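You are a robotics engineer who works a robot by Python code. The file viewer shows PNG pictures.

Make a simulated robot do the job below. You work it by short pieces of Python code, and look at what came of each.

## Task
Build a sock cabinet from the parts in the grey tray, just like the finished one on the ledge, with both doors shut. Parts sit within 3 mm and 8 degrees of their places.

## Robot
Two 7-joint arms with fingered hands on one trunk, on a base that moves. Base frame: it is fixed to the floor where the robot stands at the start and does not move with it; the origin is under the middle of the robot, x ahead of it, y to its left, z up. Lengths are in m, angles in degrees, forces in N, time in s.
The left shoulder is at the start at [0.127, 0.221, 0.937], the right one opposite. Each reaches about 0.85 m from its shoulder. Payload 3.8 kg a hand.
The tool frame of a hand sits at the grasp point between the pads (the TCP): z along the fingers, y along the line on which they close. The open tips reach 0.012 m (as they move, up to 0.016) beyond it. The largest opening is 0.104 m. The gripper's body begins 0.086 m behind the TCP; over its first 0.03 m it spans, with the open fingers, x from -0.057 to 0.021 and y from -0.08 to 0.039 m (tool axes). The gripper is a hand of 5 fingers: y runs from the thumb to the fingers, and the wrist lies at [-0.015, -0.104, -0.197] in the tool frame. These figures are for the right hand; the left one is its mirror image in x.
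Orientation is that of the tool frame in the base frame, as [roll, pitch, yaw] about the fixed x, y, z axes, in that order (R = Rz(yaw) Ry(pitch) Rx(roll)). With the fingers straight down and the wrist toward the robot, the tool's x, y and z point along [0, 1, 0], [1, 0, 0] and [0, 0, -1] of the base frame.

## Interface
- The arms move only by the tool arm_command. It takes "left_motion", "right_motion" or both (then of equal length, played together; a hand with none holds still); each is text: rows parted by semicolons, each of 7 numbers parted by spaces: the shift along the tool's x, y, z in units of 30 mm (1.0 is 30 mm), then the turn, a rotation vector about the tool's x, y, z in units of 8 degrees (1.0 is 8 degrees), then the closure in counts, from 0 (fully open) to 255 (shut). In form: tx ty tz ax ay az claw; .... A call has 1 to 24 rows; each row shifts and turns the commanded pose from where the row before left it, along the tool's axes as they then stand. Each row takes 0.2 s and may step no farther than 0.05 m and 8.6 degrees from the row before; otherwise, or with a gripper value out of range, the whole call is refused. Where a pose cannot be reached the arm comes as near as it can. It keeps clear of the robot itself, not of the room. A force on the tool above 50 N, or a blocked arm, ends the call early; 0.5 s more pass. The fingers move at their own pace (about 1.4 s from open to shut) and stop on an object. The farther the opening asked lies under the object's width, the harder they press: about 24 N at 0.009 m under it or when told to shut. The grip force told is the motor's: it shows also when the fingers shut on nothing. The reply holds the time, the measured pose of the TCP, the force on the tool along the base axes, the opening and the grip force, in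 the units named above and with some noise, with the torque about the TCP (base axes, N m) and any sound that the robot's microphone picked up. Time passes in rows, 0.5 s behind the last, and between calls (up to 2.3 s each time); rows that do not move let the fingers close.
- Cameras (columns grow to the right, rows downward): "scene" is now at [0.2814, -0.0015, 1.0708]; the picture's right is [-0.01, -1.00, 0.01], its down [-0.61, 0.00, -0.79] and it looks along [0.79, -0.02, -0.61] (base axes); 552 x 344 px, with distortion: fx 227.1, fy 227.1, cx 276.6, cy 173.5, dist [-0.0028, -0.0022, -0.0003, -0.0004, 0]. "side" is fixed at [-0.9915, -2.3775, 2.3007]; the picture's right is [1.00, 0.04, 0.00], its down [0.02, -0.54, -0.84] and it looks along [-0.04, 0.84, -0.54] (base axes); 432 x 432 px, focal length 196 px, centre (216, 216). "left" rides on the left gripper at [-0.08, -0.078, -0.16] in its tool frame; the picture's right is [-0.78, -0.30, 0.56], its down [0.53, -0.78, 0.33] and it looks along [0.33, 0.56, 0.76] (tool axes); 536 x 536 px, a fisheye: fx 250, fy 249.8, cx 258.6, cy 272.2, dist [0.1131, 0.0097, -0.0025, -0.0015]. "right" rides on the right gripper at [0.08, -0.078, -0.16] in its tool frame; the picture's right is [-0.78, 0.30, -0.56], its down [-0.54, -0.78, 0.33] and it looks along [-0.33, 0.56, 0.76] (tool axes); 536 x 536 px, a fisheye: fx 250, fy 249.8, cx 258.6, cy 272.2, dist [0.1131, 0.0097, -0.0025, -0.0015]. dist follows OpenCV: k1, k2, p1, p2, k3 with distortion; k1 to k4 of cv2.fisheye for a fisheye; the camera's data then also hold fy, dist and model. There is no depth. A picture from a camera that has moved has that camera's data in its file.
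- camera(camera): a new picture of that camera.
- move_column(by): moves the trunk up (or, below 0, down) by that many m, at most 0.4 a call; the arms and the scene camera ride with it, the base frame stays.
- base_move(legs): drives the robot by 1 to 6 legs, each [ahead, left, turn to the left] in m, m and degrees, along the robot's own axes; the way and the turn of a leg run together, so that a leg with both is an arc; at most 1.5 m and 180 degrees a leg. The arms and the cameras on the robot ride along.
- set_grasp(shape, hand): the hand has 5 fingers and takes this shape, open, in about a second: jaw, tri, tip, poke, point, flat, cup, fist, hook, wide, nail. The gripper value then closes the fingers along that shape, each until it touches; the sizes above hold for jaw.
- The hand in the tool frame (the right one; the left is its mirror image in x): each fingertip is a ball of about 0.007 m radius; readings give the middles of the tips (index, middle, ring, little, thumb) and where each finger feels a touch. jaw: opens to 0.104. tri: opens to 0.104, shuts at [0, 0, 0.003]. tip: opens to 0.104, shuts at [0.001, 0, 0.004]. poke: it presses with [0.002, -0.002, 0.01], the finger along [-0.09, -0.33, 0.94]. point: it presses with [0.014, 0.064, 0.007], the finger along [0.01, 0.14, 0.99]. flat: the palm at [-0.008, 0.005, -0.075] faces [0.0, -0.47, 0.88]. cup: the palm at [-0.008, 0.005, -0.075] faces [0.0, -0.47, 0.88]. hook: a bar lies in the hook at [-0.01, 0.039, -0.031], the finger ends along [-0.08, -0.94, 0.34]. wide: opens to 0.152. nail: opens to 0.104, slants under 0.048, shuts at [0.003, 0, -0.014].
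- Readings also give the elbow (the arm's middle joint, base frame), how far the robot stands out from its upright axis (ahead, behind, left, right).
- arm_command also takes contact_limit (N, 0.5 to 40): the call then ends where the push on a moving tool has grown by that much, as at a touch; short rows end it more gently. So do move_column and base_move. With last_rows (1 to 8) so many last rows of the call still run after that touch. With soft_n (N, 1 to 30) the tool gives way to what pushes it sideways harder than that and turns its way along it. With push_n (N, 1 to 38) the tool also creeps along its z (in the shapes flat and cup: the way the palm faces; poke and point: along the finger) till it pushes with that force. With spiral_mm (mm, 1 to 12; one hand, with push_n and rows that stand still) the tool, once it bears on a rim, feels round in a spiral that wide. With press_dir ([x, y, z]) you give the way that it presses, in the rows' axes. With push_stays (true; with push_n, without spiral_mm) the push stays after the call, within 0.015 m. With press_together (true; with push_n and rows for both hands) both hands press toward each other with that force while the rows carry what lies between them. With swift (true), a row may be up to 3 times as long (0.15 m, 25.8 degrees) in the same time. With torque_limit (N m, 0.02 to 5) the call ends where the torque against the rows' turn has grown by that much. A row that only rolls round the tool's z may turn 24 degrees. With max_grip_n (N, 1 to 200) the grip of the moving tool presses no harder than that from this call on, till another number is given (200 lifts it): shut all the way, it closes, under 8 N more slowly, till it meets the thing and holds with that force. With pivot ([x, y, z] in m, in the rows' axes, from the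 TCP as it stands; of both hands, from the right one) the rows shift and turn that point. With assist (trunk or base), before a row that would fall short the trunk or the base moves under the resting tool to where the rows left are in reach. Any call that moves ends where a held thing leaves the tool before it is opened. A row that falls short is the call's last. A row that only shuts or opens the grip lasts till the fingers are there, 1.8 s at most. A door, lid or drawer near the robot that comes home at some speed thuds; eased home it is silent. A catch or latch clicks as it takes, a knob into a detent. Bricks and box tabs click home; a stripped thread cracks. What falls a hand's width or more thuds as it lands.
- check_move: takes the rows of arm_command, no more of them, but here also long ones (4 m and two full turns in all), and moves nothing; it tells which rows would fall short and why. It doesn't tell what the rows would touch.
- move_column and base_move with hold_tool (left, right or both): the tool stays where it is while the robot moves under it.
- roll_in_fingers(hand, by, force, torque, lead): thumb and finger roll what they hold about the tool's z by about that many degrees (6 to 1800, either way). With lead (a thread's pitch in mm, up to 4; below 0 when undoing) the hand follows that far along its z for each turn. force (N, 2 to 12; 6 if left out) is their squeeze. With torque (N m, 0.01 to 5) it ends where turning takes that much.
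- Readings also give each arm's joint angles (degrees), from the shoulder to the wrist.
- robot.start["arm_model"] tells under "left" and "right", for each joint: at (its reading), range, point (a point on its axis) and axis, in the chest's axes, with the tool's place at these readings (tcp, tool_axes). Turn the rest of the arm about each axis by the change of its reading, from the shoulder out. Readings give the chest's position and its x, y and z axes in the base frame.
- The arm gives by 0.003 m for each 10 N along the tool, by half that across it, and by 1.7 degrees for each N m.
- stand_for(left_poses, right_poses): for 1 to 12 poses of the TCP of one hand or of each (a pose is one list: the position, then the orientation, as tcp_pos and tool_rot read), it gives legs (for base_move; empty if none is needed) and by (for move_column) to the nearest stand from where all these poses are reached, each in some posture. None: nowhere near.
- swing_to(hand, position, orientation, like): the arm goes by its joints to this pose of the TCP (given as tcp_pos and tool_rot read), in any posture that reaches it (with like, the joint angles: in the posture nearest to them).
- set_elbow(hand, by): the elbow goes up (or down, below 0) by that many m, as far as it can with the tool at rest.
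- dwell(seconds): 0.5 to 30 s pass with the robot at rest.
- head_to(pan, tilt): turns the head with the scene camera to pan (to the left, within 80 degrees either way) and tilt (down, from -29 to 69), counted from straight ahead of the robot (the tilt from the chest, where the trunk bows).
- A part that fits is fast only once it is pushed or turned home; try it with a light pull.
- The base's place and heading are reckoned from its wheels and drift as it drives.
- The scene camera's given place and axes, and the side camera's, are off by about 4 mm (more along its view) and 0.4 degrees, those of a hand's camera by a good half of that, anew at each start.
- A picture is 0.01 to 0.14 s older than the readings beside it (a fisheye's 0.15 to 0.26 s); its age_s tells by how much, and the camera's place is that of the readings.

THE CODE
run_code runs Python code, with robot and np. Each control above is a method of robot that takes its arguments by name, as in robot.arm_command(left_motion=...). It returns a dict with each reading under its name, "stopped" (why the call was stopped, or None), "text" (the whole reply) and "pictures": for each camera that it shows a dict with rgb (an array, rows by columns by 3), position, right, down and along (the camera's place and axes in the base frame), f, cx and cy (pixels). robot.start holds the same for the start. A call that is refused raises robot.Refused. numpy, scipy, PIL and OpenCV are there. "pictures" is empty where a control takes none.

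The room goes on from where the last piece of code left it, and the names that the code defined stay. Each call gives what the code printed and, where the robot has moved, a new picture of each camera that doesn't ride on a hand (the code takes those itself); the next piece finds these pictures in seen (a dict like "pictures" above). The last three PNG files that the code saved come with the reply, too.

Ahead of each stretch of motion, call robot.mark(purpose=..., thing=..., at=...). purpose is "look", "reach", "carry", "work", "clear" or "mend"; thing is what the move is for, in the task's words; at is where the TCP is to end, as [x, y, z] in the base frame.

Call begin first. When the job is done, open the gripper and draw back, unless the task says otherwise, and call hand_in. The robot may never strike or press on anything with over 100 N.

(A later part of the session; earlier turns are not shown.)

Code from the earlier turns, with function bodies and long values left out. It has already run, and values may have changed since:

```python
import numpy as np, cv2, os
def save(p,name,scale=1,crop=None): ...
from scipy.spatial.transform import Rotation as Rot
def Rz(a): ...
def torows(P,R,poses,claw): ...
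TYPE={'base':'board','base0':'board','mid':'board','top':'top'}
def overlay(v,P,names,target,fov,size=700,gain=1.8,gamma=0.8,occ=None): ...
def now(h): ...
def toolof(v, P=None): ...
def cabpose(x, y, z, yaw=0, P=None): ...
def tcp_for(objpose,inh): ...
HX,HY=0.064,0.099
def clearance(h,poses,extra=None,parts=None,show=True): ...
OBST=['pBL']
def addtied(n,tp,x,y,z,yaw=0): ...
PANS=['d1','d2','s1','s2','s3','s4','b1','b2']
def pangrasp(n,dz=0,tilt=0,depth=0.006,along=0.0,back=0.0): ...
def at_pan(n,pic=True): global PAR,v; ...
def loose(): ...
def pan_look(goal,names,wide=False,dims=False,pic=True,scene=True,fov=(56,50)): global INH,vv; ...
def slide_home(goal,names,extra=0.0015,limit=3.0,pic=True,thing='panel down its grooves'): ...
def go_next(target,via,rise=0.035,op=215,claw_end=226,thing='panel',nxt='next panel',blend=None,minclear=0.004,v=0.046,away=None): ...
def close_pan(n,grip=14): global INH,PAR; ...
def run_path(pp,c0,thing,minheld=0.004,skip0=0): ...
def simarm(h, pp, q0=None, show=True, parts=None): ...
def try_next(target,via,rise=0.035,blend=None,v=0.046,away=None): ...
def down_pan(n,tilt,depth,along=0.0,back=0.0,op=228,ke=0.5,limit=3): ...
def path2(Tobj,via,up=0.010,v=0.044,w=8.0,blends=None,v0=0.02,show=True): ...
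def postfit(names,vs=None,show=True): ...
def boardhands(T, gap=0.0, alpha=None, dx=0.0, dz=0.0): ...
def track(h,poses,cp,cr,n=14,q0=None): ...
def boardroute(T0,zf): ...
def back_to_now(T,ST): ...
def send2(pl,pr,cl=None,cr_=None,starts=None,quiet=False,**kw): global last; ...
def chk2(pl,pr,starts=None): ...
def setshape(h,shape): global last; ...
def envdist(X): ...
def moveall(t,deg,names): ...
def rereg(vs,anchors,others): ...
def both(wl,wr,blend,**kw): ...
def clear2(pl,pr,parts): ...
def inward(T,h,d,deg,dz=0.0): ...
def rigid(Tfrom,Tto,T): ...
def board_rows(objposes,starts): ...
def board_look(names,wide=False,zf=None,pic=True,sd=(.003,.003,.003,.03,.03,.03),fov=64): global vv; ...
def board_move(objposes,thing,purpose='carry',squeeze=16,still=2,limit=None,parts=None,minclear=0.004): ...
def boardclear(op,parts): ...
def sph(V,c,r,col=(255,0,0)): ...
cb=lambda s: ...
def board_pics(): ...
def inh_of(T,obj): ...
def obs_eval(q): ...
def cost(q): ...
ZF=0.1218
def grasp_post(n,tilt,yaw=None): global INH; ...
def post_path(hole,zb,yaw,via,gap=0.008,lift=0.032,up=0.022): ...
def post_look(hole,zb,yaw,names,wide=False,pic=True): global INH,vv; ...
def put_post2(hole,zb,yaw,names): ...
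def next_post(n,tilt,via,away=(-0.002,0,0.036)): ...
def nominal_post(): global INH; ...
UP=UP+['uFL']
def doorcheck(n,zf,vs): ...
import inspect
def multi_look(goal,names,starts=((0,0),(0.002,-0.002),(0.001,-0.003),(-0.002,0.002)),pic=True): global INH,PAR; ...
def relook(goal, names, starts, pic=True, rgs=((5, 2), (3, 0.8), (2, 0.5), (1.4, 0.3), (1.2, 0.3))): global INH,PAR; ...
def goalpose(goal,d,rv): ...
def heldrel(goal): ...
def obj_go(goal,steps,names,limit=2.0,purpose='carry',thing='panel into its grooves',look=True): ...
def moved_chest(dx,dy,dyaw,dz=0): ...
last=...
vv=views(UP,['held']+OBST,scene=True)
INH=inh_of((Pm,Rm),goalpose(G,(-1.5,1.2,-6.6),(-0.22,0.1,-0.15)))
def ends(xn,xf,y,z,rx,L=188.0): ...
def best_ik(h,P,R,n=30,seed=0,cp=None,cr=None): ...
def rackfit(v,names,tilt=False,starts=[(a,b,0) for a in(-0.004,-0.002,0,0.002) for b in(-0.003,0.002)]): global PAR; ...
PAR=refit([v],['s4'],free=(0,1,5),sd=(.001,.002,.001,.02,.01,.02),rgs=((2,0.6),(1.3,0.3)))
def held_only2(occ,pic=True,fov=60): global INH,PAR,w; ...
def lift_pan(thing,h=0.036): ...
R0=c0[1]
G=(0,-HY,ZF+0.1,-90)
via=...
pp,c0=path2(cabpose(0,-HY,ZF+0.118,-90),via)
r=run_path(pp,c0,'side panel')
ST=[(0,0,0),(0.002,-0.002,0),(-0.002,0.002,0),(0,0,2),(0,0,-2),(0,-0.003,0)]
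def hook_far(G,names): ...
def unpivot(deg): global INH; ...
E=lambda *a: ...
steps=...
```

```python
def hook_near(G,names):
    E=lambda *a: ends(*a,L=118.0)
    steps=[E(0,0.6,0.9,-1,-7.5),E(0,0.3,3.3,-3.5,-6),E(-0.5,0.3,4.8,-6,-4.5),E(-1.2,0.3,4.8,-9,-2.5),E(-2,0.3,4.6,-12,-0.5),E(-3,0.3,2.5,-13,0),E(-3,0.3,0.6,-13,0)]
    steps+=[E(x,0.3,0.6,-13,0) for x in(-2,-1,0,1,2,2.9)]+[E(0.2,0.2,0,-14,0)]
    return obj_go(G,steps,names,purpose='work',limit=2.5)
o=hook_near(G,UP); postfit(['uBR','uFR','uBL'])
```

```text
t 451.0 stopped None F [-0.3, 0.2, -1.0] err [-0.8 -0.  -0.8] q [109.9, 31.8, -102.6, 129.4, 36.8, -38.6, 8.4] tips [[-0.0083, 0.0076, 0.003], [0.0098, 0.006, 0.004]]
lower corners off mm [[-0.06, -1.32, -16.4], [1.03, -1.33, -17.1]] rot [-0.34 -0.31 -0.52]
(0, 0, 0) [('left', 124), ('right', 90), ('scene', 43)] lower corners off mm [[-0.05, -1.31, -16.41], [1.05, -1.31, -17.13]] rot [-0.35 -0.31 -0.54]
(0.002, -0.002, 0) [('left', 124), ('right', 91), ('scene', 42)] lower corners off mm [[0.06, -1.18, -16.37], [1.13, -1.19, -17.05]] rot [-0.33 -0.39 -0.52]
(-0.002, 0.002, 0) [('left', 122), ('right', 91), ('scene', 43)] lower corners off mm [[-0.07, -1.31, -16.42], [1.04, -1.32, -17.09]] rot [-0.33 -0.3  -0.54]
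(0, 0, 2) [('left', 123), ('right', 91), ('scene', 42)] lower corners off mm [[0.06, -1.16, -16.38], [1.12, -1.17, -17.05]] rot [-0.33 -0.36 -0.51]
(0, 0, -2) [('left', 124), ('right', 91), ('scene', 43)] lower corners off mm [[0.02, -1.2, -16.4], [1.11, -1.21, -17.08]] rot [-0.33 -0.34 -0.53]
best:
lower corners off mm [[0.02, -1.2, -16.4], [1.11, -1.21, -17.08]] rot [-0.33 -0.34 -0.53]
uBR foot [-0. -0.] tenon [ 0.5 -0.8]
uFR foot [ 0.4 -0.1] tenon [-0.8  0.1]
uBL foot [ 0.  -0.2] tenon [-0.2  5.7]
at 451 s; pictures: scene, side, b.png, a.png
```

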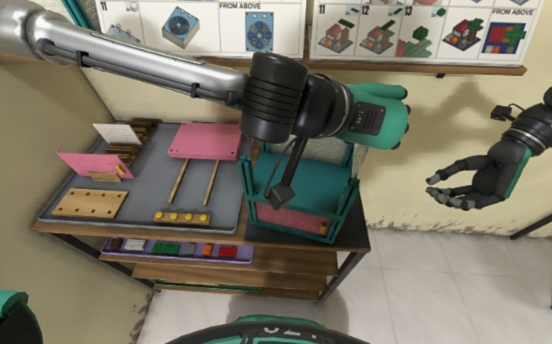

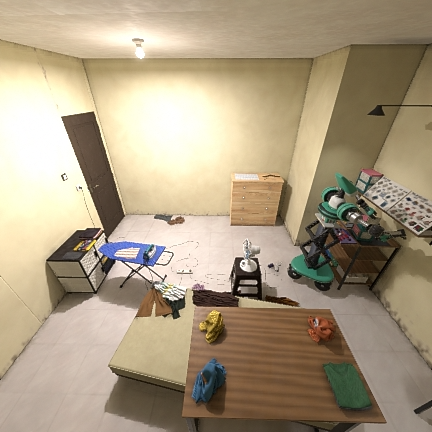

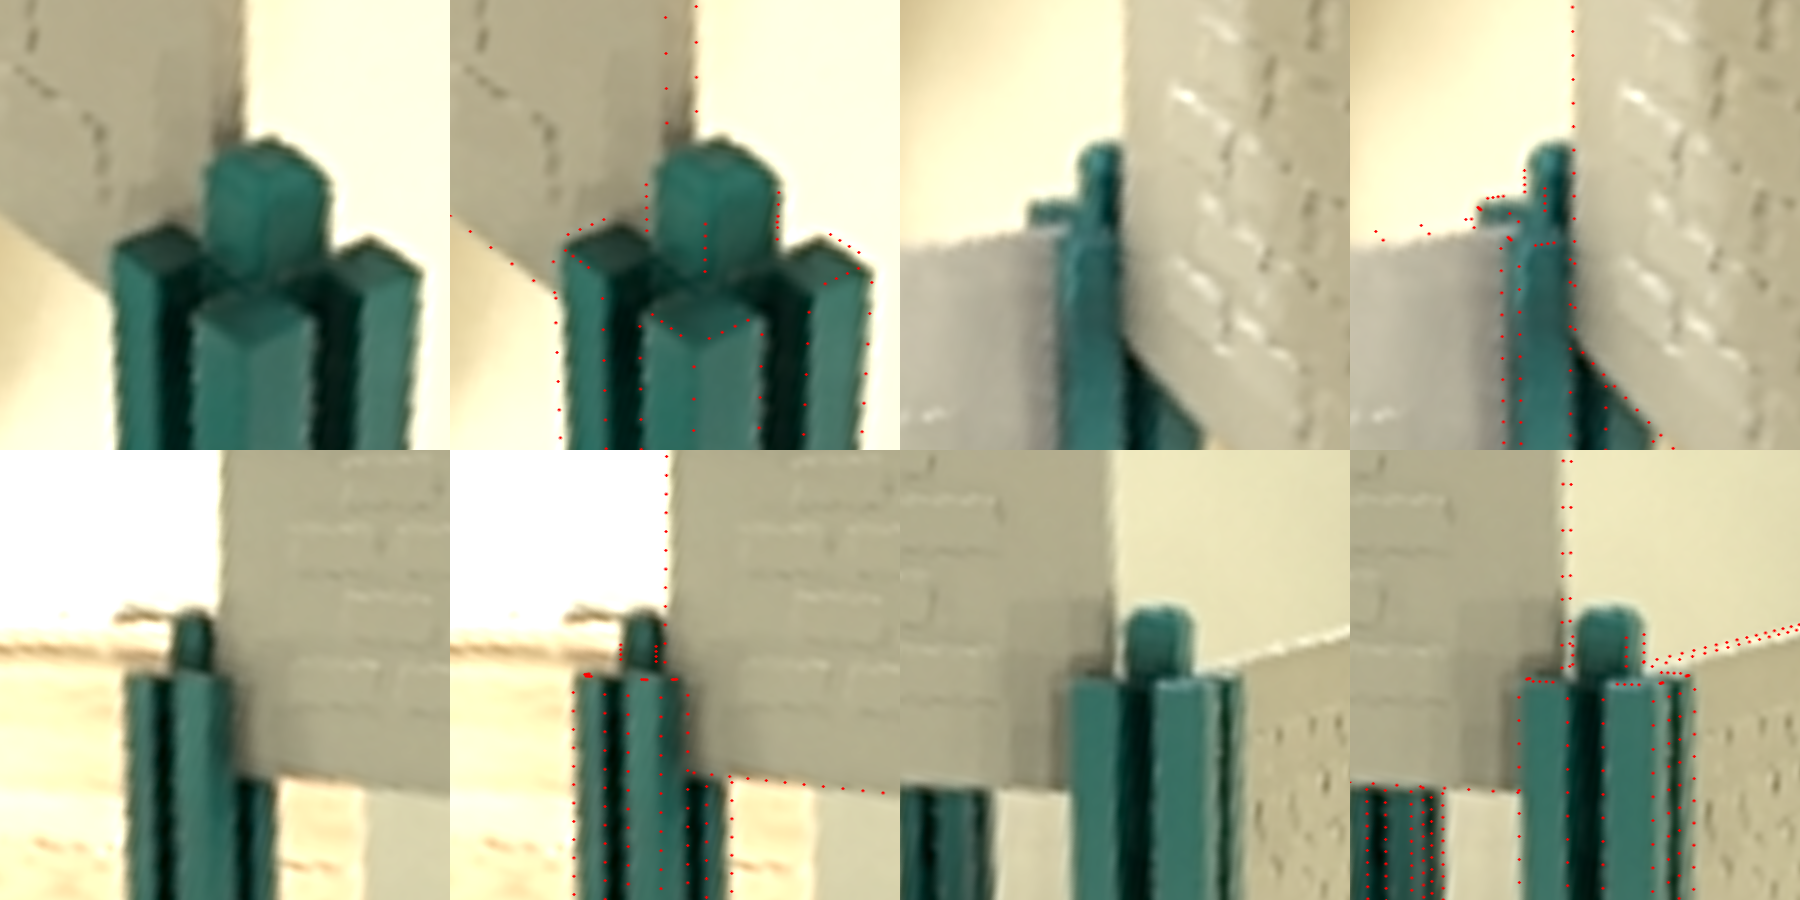

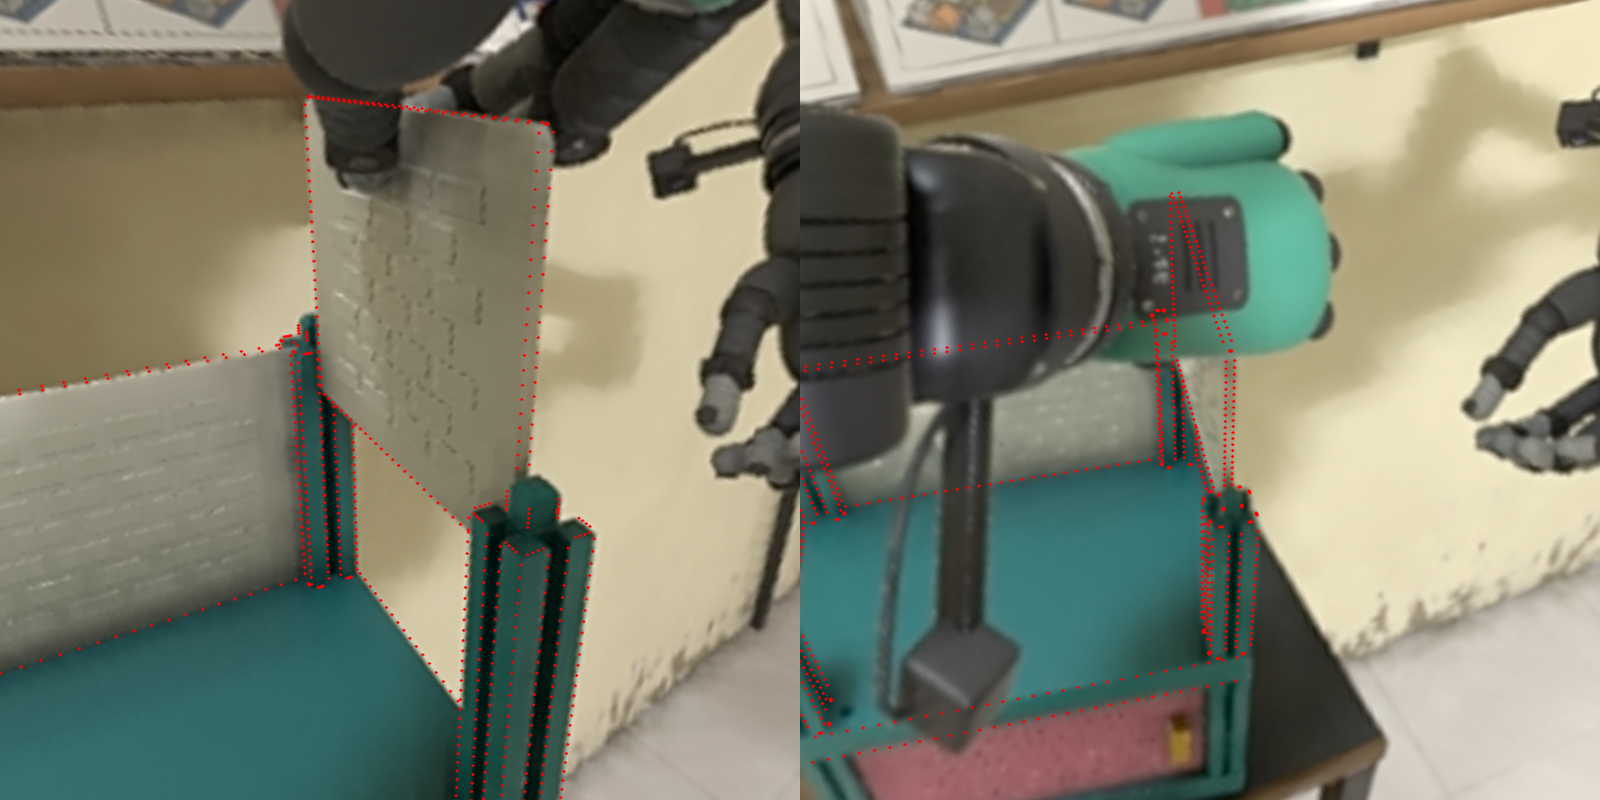

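```python
o=slide_home(G,UP,extra=0)
postfit(['uBR','uFR'])
```

```text
clear mm: uFR 1 (row 19, s5), uBR 94 (row 19, s9), uFL 98 (row 19, s0)
NOT MOVED: too close
uBR foot [-0. -0.] tenon [ 0.5 -0.8]
uFR foot [ 0.4 -0.1] tenon [-0.8  0.1]
at 451 s; pictures: scene, side
```

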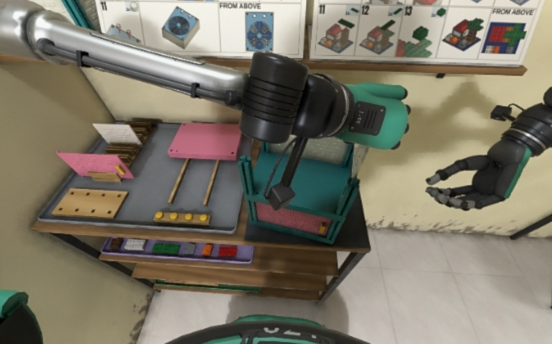

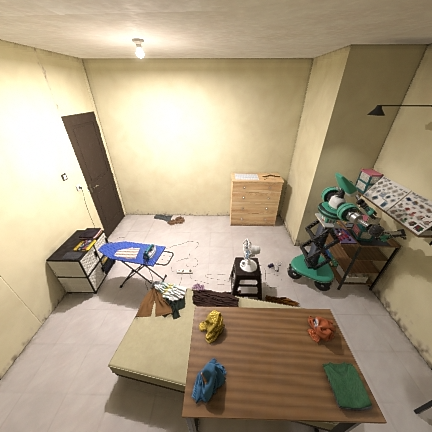

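```python
d,rv=heldrel(G); dz=(100+d[2])/1000
TYPE['ghost']='post'; PAR['ghost']=PAR['uFR'].copy(); PAR['ghost'][2]+=dz
c=cabpose(-HX,-HY,ZF+0.105+dz)[0]; Pm,Rm=toolof(vv[0]); print('tenon in tool frame',Rm.T@(c-Pm))
save(np.hstack([overlay(w_,PAR,['ghost'],c,f_,650,gain=1.6,gamma=0.7,occ=['ghost']) for w_,f_ in zip(vv,(60,40,30))]),'a.png')
```

```text
tenon in tool frame [-0.0202  0.0051 -0.062 ]
at 451 s; pictures: a.png
```

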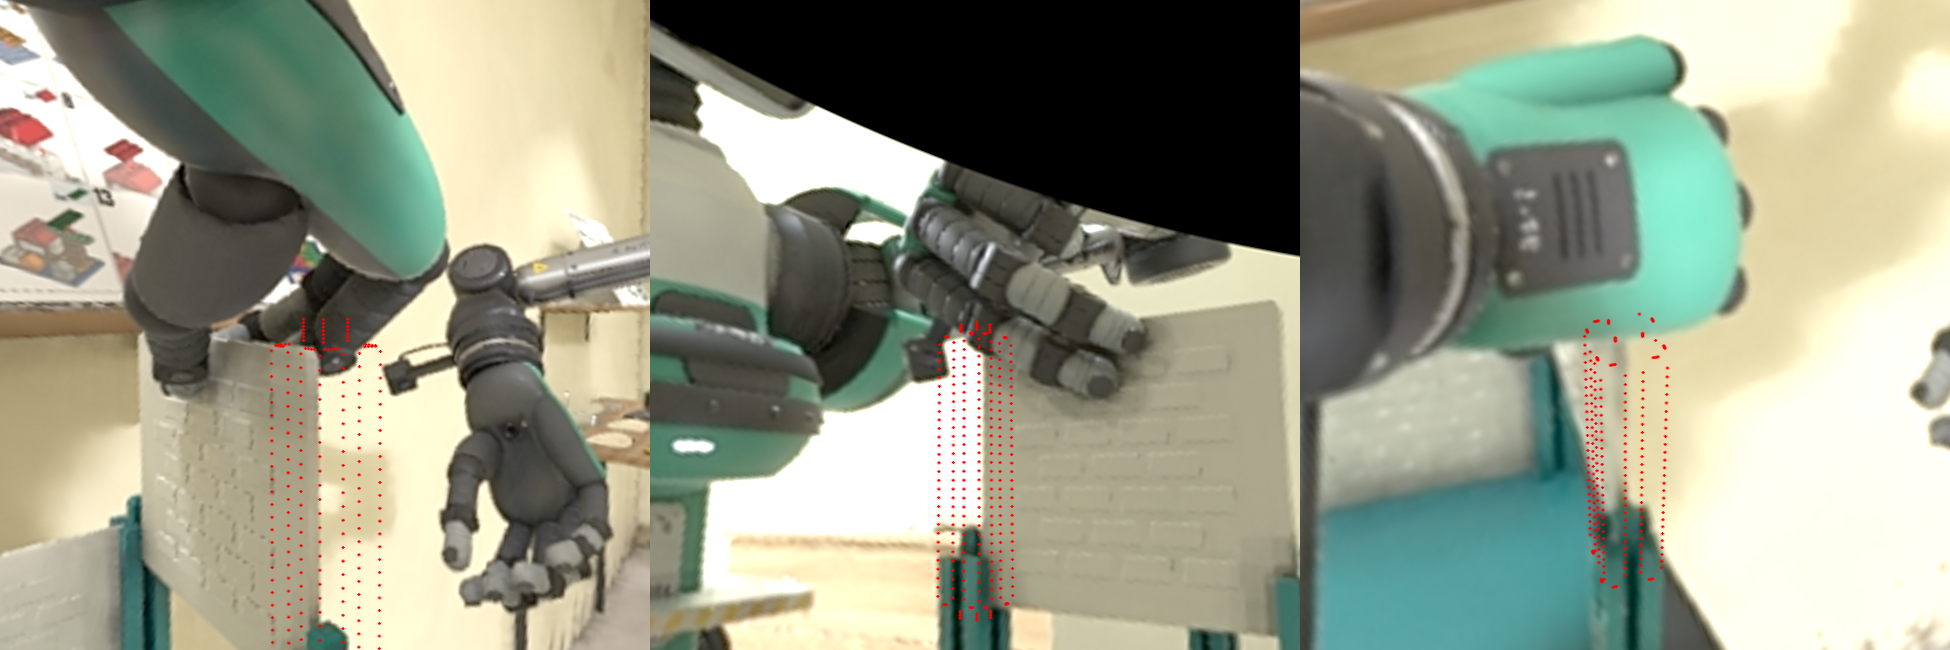

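```python
src=inspect.getsource(slide_home).replace("limit=3.0,pic=True,","limit=3.0,minclear=0.004,pic=True,").replace("contact_limit=limit)","contact_limit=limit,minclear=minclear)")
exec(src)
del PAR['ghost']
o=slide_home(G,UP,extra=0,minclear=-0.003)
postfit(['uBR','uFR'])
```

```text
clear mm: uFR 1 (row 19, s5), uBR 94 (row 19, s9), uFL 98 (row 19, s0)
t=455.6 stopped=None
L pos [0.6763, -0.5001, 1.038] rot [178.8, -55.5, -12.8] F [0.3, -0.5, 2.4] T [-0.05, 0.01, 0.04] w 0.0002 gf 13.8 q [96.0, 30.7, -106.6, 127.6, 17.7, -40.4, 12.4] elbow [0.5637, -0.043, 1.2427]
left_mean force: [1.44, -0.03, 2.48]
left_touch: [[-0.009, 0.0019, 0.0032], [0.0074, 0.002, 0.0034], -, -, [0.0012, -0.0022, 0.0034]]
right_mean force: [-0.09, 0.11, 0.04]
left joints allow a turn about the tool's z of: [40.0, -150.0]
stops so far: 2
  err mm [0.  1.4 1. ] deg [-0.02  0.01  0.06]
lower corners off mm [[-2.78, 0.81, 2.72], [0.87, 0.72, 0.21]] rot [-1.23 -0.79 -1.77]
uBR foot [0.  0.1] tenon [0.2 0.2]
uFR foot [0.  0.4] tenon [-0.9  0.1]
at 456 s; pictures: scene, side, a.png
```

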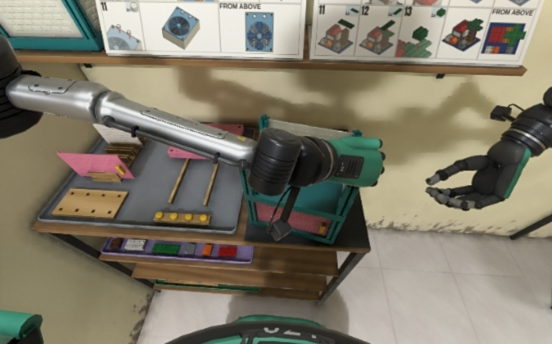

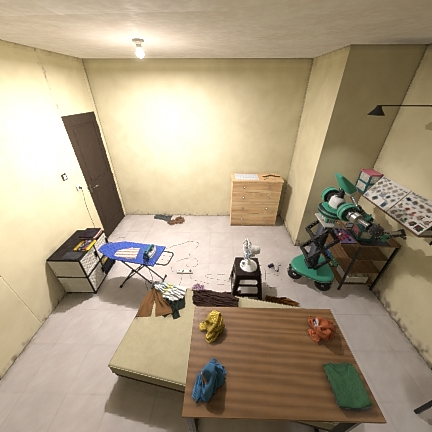

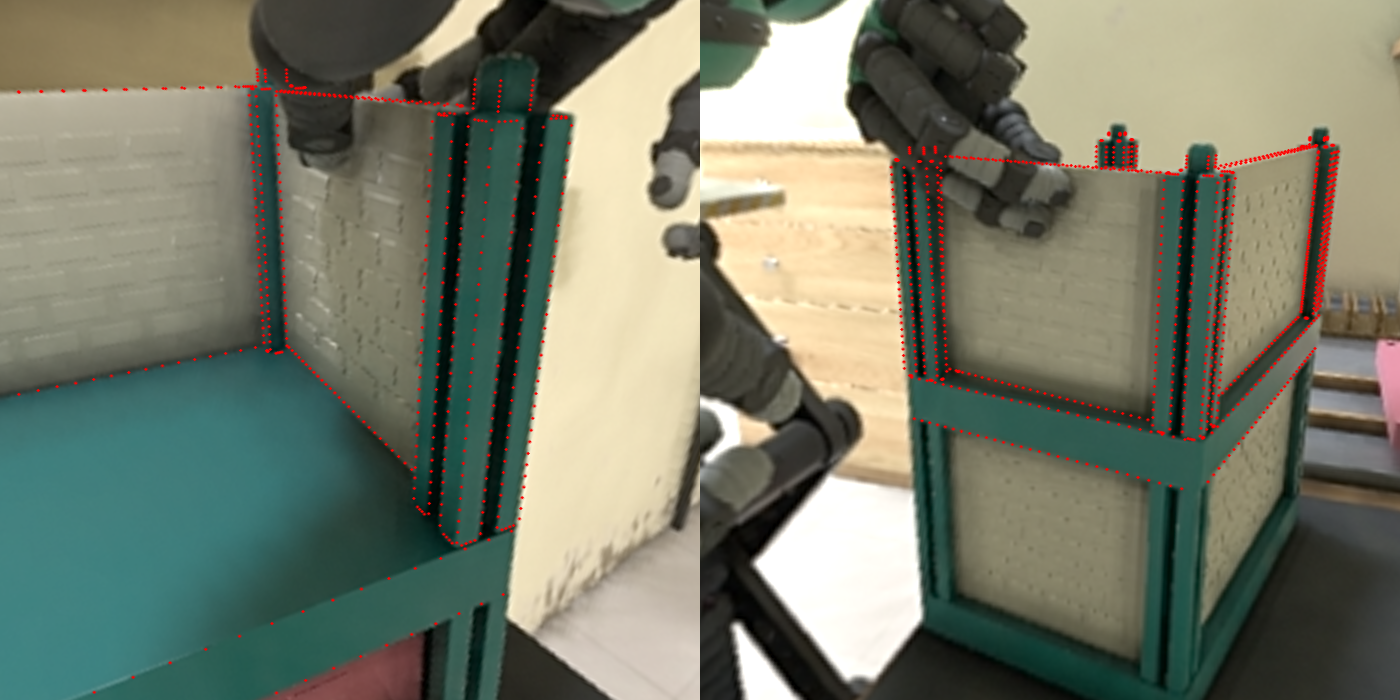

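```python
addtied('s4','side',0,-HY,ZF+0.0005,-90); UP.append('s4')
for tilt in(40,42,44):
    print(tilt,end=' '); clearance('left',[pangrasp('s3',0.037,tilt,0.012)])
tg=pangrasp('s3',0.034,44,0.012); R0=tg[1]
via=[((0.715,-0.38,1.115),Rz(-74)@R0),((0.755,-0.19,1.11),Rz(-44)@R0),((0.785,-0.04,1.01),Rz(-26)@R0),((0.865,0.06,0.945),Rz(-5)@R0),((0.884,0.12,0.938),R0)]
o,pp=try_next(tg,via,rise=0.045)
for i in range(0,len(pp),3): print(i,pp[i][0].round(3),o[i][0].round(0),round(o[i][1],4),'%.3f'%np.linalg.norm(o[i][3][5]-o[i][3][1]))
clearance('left',pp[2:],parts=OBST+PANS+loose())
```

```text
40 clear mm: ledge 1 (row 0, s0), model 20 (row 0, s0), back 110 (row 0, s8)
42 clear mm: ledge 4 (row 0, s0), model 23 (row 0, s0), back 110 (row 0, s8)
44 clear mm: ledge 6 (row 0, s0), model 25 (row 0, s0), back 110 (row 0, s8)
22 rows
clear mm: ledge 8 (row 21, s0), uFR 9 (row 0, s5), s4 20 (row 0, s5)
every row is in reach
arm: max err 0.0000, least margin 8, end q [  91.   57. -115.   67.   36.  -46.   33.] elbow [0.481 0.063 1.22 ]
  links clear mm: ledge 20 (row 21), model 40 (row 21), uFL 116 (row 0)
0 [ 0.676 -0.501  1.044] [  97.   31. -106.  128.   19.  -41.   12.] 0.0 0.327
3 [ 0.693 -0.449  1.096] [ 106.   36. -103.  132.   35.  -49.   15.] 0.0 0.307
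6 [ 0.721 -0.35   1.113] [ 111.   46. -102.  134.   45.  -62.   21.] 0.0 0.297
9 [ 0.748 -0.221  1.108] [ 112.   61. -105.  135.   43.  -69.   23.] 0.0 0.293
12 [ 0.772 -0.104  1.053] [ 107.   72. -111.  130.   33.  -67.   26.] 0.0 0.319
15 [ 0.816 -0.001  0.985] [ 100.   69. -114.  111.   26.  -62.   35.] 0.0 0.402
18 [0.878 0.104 0.94 ] [  93.   56. -114.   79.   32.  -56.   39.] 0.0 0.517
21 [0.885 0.178 0.938] [  91.   57. -115.   67.   36.  -46.   33.] 0.0 0.551
clear mm: ledge 8 (row 19, s0), model 27 (row 19, s0), uFR 47 (row 0, s7)
at 456 s; pictures: scene, side
```

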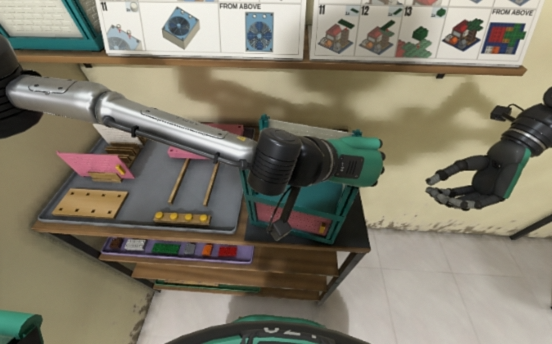

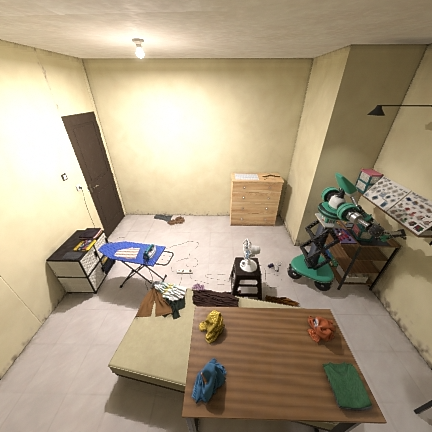

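```python
tg=pangrasp('s3',0.034,46,0.012); R0=tg[1]
via=[((0.715,-0.38,1.115),Rz(-74)@R0),((0.755,-0.19,1.11),Rz(-44)@R0),((0.785,-0.04,1.01),Rz(-26)@R0),((0.865,0.06,0.945),Rz(-5)@R0),((0.884,0.12,0.938),R0)]
r=go_next(tg,via,rise=0.045,thing='side panel',nxt='side panel')
if r is not None and not r['stopped']: at_pan('s3')
```

```text
clear mm: uFR 9 (row 0, s5), ledge 11 (row 21, s0), s4 20 (row 0, s5)
24 rows
t=462.3 stopped=None
L pos [0.8821, 0.179, 0.9396] rot [-179.6, -46.2, 90.8] F [-0.4, 0.2, 0.3] T [-0.02, 0.02, -0.01] w 0.0125 gf 0.0 q [91.9, 57.5, -114.6, 68.7, 33.5, -47.9, 33.7] elbow [0.4771, 0.065, 1.2163]
left_mean force: [0.39, 0.18, -0.21]
right_mean force: [0.43, 0.27, -0.14]
left joints allow a turn about the tool's z of: [60.0, -80.0]
stops so far: 2
  err mm [-2.8  1.1  2.2] deg [ 0.2   0.28 -0.16]
[(151, [-0.4, 2.8, -3.8]), (110, [-4.1, 2.8, 0.1]), (125, [-2.1, -4.7, 1.2]), (170, [-0.3, 2.7, -0.6]), (123, [-2.0, -4.6, 1.1]), (170, [-0.3, 2.7, -0.6]), (104, [0.6, -4.3, -1.3]), (119, [2.4, 2.9, 0.5])]
hand really at [0.8818 0.1817 0.939 ] reading off by [-0.3  2.7 -0.6]
s3 [0.8856 0.1807 0.8143] [ 1.25  0.   -0.56] moved mm [0.7 0.2 0. ] sd [0.29 0.31 0.  ] [(140, 0.39)]
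at 462 s; pictures: scene, side, a.png
```

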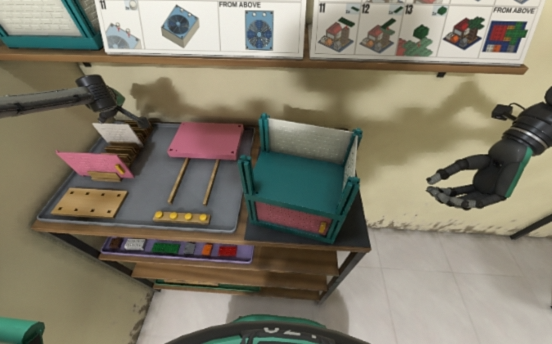

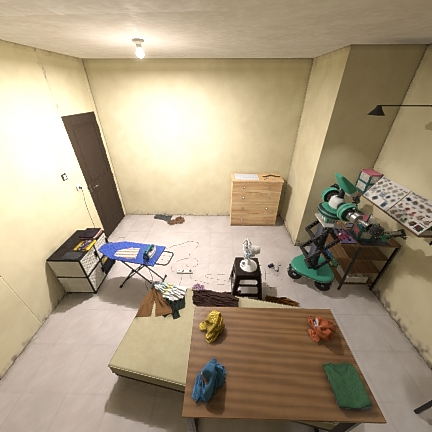

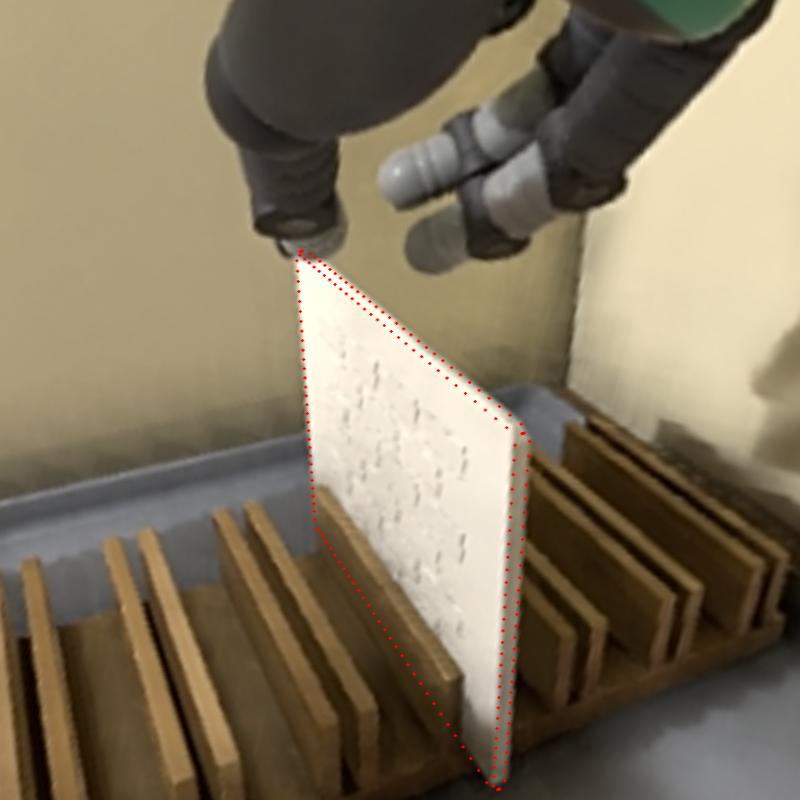

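```python
if down_pan('s3',46,0.012,back=0.0005,ke=0.7):
    close_pan('s3')
    if last['left_touch'][0] and last['left_touch'][1] and last['left_touch'][4]:
        if lift_pan('side panel'): held_only2(PANS+loose())
```

```text
clear mm: ledge 13 (row 0, s0), model 32 (row 0, s0), back 109 (row 4, s8)
t=464.4 stopped=None
L pos [0.8867, 0.1742, 0.9035] rot [179.5, -45.7, 91.5] F [-0.7, 1.4, -0.8] T [0.0, -0.05, 0.03] w 0.0114 gf 0.1 q [86.8, 54.0, -114.0, 63.6, 31.1, -44.9, 38.2] elbow [0.4885, 0.0563, 1.2024]
left joints allow a turn about the tool's z of: [50.0, -70.0]
stops so far: 2
  err mm [ 0.2 -0.8 -0.1] deg [-0.01  0.06 -0.23]
short of the grip pose by [ 1.1 -1.2 -0.5]
t=465.5 stopped=None
L pos [0.8867, 0.1745, 0.903] rot [179.5, -45.7, 91.5] F [-0.9, 0.6, 0.5] T [0.0, 0.0, -0.04] w 0.0008 gf 14.1 q [86.7, 53.9, -114.0, 63.5, 31.1, -44.8, 38.2] elbow [0.4882, 0.0536, 1.2014]
left_mean force: [-0.05, -0.11, -0.07]
left_touch: [[-0.0097, 0.002, 0.0044], [0.0074, 0.003, 0.0046], -, -, [-0.0001, -0.0012, 0.0026]]
right_mean force: [-0.18, -0.06, -0.08]
left joints allow a turn about the tool's z of: [50.0, -70.0]
stops so far: 2
  err mm [ 0.1 -0.6 -0.4] deg [-0.05  0.09 -0.17]
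[[-0.0092, 0.0072, 0.0042], [0.0081, 0.007, 0.0045], [0.025, -0.0072, -0.0572], [0.0356, -0.0075, -0.0648], [0.0001, -0.0074, 0.0024]]
[(11, [-0.4, -3.1, -0.1]), (58, [-0.5, 3.0, 0.0]), (11, [-0.4, -3.1, -0.1]), (58, [-0.5, 3.0, 0.0]), (11, [-0.4, -3.1, -0.1]), (58, [-0.5, 3.0, 0.0]), (14, [2.8, 0.0, -2.1]), (55, [2.8, 3.3, -2.0])]
hand really at [0.8862 0.1775 0.903 ] reading off by [-0.5  3.   0. ]
held [0.8856 0.1816 0.8143] [1.52 0.   0.81] moved mm [-0.   0.9  0. ] sd [0.25 0.27 0.  ] [(100, 0.52)]
(array([-0.0607, -0.001 ,  0.0648]), array([[-0.0098,  0.6983,  0.7158],
       [ 0.9998, -0.0063,  0.0199],
       [ 0.0185,  0.7158, -0.6981]]))
clear mm: ledge 9 (row 4, s0), model 28 (row 4, s0), back 109 (row 0, s8)
t=467.1 stopped=None
L pos [0.8871, 0.1762, 0.9382] rot [179.4, -45.6, 91.6] F [0.2, -0.3, -0.7] T [0.04, 0.01, 0.03] w 0.0001 gf 13.6 q [90.4, 56.8, -112.5, 67.6, 33.3, -47.7, 33.4] elbow [0.4818, 0.0617, 1.2137]
left_mean force: [-0.27, -0.35, -0.14]
left_touch: [[-0.0088, 0.0021, 0.0034], [0.0078, 0.0023, 0.0043], -, -, [0.0005, -0.0026, 0.0022]]
right_mean force: [0.1, -0.04, 0.66]
left joints allow a turn about the tool's z of: [60.0, -80.0]
stops so far: 2
  err mm [ 0.5  1.2 -1.7] deg [-0.13  0.01 -0.16]
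[70, 72, 66, 109, 101, 101, 119, 120, 101]
change in hand mm [-0.2 -2.5 -1.4] deg [1.7 0.1 0.6]
at 467 s; pictures: scene, side, a.png
```

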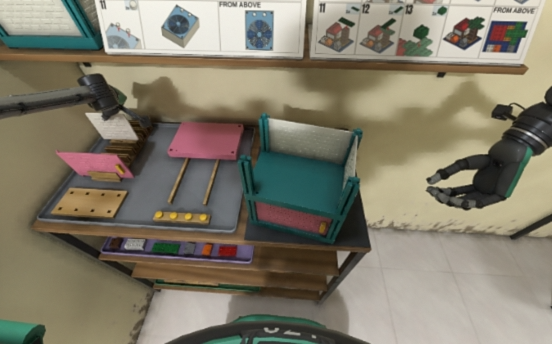

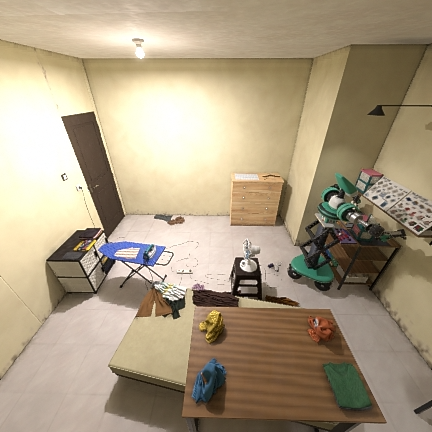

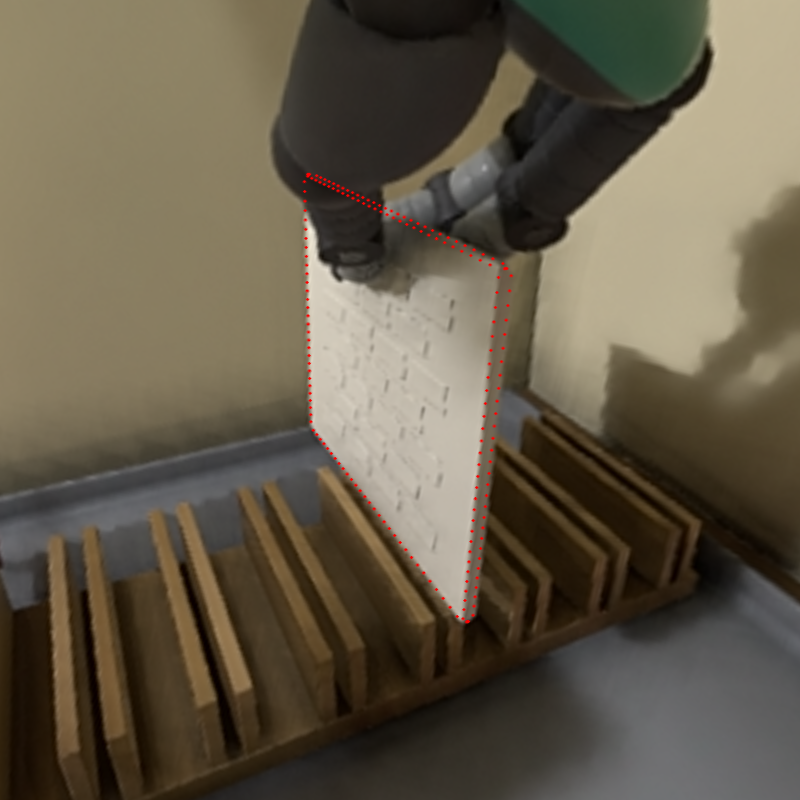

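```python
c0=now('left'); R0=c0[1]; G=(0,HY,ZF+0.1,-90)
via=[((0.886,0.075,0.942),R0),((0.82,0.01,0.97),Rz(-22)@R0),((0.765,-0.06,1.07),Rz(-42)@R0),((0.745,-0.17,1.185),Rz(-68)@R0)]
pp,c0=path2(goalpose(G,(0,-4.8,25),(-10.5,0,0)),via,up=0.008)
o=simarm('left',pp,show=False)
for i in list(range(0,len(pp),3))+[len(pp)-1]: print(i,pp[i][0].round(3),o[i][0].round(0),round(o[i][1],4),'%.3f'%np.linalg.norm(o[i][3][5]-o[i][3][1]))
dn=[tcp_for(goalpose(G,(0,y,z),(rx,0,0)),INH) for y,z,rx in((-4.8,3,-10.5),(4.8,-6,-4.5),(0,-14,0),(0,-40,0),(0,-70,0),(0,-100,0))]
q=[pp[int(i)] for i in np.linspace(0,len(pp)-1,17).round()]+dn
print(robot.check_move(left_motion=';'.join(torows(*c0,q,255)))['text'].split('\n')[0]); simarm('left',pp+dn); clearance('left',dn)
```

```text
19 rows to [ 0.7211 -0.3086  1.1619]
held clear mm: uBL 9 (row 18), b1 17 (row 18), top 18 (row 3), uFL 27 (row 18), ledge 29 (row 10)
clear mm: ledge 9 (row 0, s0), model 29 (row 0, s0), poster 65 (row 9, s9)
every row is in reach
arm: max err 0.0000, least margin 10, end q [115.  64. -97. 122. 112. -44. -57.] elbow [0.446 0.083 1.288]
  links clear mm: ledge 22 (row 0), model 41 (row 0), wall 118 (row 9)
0 [0.887 0.167 0.94 ] [  91.   57. -112.   69.   33.  -49.   34.] 0.0 0.545
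3 [0.873 0.066 0.947] [  93.   57. -112.   86.   28.  -61.   40.] 0.0 0.494
6 [ 0.805 -0.009  0.997] [ 101.   75. -114.  117.   24.  -56.   28.] 0.0 0.375
9 [ 0.761 -0.082  1.092] [ 112.   86. -108.  133.   44.  -53.    2.] 0.0 0.302
12 [ 0.745 -0.172  1.176] [ 121.   81. -100.  133.   74.  -51.  -21.] 0.0 0.302
15 [ 0.729 -0.263  1.175] [119.  70. -98. 126. 100. -45. -43.] 0.0 0.333
18 [ 0.721 -0.309  1.162] [115.  64. -97. 122. 112. -44. -57.] 0.0 0.355
18 [ 0.721 -0.309  1.162] [115.  64. -97. 122. 112. -44. -57.] 0.0 0.355
every row is in reach
arm: max err 0.0000, least margin 10, end q [ 103.   70. -110.  132.   77.  -21.  -49.] elbow [0.427 0.098 1.245]
  links clear mm: ledge 22 (row 0), model 41 (row 0), wall 118 (row 9)
clear mm: uFL 14 (row 5, s5), uBL 87 (row 5, s9), b1 92 (row 5, s9)
at 467 s; pictures: scene, side
```

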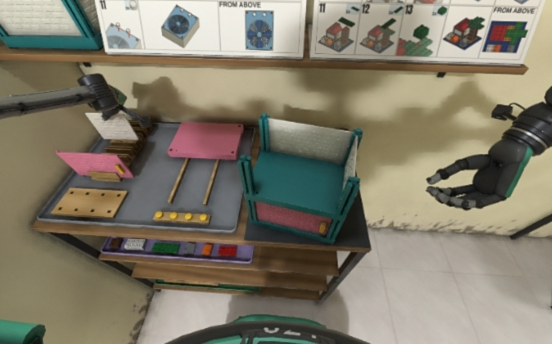

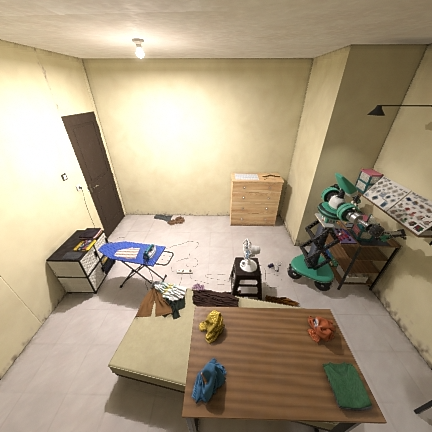

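```python
r=run_path(pp,c0,'side panel')
if r is not None and not r['stopped']:
    pan_look(G,UP,wide=True,pic=False); o=relook(G,UP,ST); postfit(['uBL','uFL'])
```

```text
held clear mm: uBL 9 (row 18), b1 17 (row 18), top 18 (row 3), uFL 27 (row 18), ledge 29 (row 10)
clear mm: ledge 9 (row 0, s0), model 29 (row 0, s0), poster 65 (row 9, s9)
t=471.5 stopped=None
L pos [0.7212, -0.3073, 1.1602] rot [176.2, -35.1, -8.1] F [0.1, 0.0, -0.2] T [-0.01, -0.01, 0.01] w 0.0 gf 14.1 q [114.7, 64.0, -96.7, 121.8, 111.9, -44.3, -56.6] elbow [0.4447, 0.0835, 1.2852]
left_mean force: [-0.05, -0.47, -0.35]
left_touch: [[-0.0091, 0.0021, 0.0036], [0.0081, 0.0027, 0.0039], -, -, [-0.0005, -0.0019, 0.0025]]
right_mean force: [-0.27, -0.13, 0.11]
left joints allow a turn about the tool's z of: [160.0, -70.0]
stops so far: 2
  err mm [ 0.1  1.3 -1.7] deg [-0.21  0.02  0.37]
held [ 0.7077 -0.3059  1.074 ] [-99.28 -10.57  -0.02] moved [-0.2  0.2  0.8] sd [0.56 0.53 0.53]
base [ 0.6956 -0.405   0.8172] [-10.07] moved [ 0.2  0.3 -0.2] sd [0.52 0.52 0.51]
  view left [-0.3  0.4  0.4  1.9 -0.8  0.4] [('held', 147, 0.21), ('mid', 70, 0.17), ('uBL', 120, 0.2), ('uBR', 70, 0.28), ('uFR', 135, 0.23), ('uFL', 148, 0.22), ('b1', 41, 0.62), ('s4', 56, 0.43)]
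  view right [ 0.3  0.2  0.6 -0.8  1.1 -1.6] [('held', 96, 0.3), ('mid', 55, 0.25), ('uBL', 11, 0.62), ('uBR', 119, 0.23), ('uFR', 71, 0.13), ('uFL', 14, 0.25), ('b1', 62, 0.24), ('s4', 55, 0.18)]
  view scene [ 0.5  0.1 -0.2 -1.5 -0.1 -1.4] [('held', 70, 0.26), ('mid', 63, 0.17), ('uBL', 70, 0.3), ('uBR', 63, 0.23), ('uFR', 107, 0.35), ('uFL', 109, 0.21), ('b1', 78, 0.48), ('s4', 41, 0.2)]
lower corners off mm [[0.09, -4.33, 35.07], [-1.5, -6.34, 13.44]] rot [-10.57  -0.09   0.79]
(0, 0, 0) [('left', 147), ('right', 96), ('scene', 70)] lower corners off mm [[0.08, -4.31, 35.08], [-1.5, -6.33, 13.45]] rot [-10.57  -0.09   0.78]
(0.002, -0.002, 0) [('left', 147), ('right', 96), ('scene', 70)] lower corners off mm [[0.09, -4.34, 35.08], [-1.5, -6.36, 13.44]] rot [-10.58  -0.09   0.79]
(-0.002, 0.002, 0) [('left', 132), ('right', 96), ('scene', 70)] lower corners off mm [[0.0, -4.13, 35.05], [-1.49, -6.14, 13.45]] rot [-10.56  -0.07   0.74]
(0, 0, 2) [('left', 147), ('right', 96), ('scene', 70)] lower corners off mm [[0.1, -4.33, 35.08], [-1.51, -6.35, 13.45]] rot [-10.57  -0.08   0.79]
(0, 0, -2) [('left', 132), ('right', 96), ('scene', 70)] lower corners off mm [[-0.01, -4.15, 35.05], [-1.49, -6.15, 13.46]] rot [-10.56  -0.07   0.73]
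(0, -0.003, 0) [('left', 147), ('right', 96), ('scene', 70)] lower corners off mm [[0.08, -4.35, 35.09], [-1.5, -6.37, 13.44]] rot [-10.58  -0.09   0.78]
best:
lower corners off mm [[0.08, -4.31, 35.08], [-1.5, -6.33, 13.45]] rot [-10.57  -0.09   0.78]
uBL foot [0.1 0.2] tenon [ 0.8 -0.1]
uFL foot [-0.2 -0.1] tenon [-0.  0.]
at 472 s; pictures: scene, side, b.png, a.png
```

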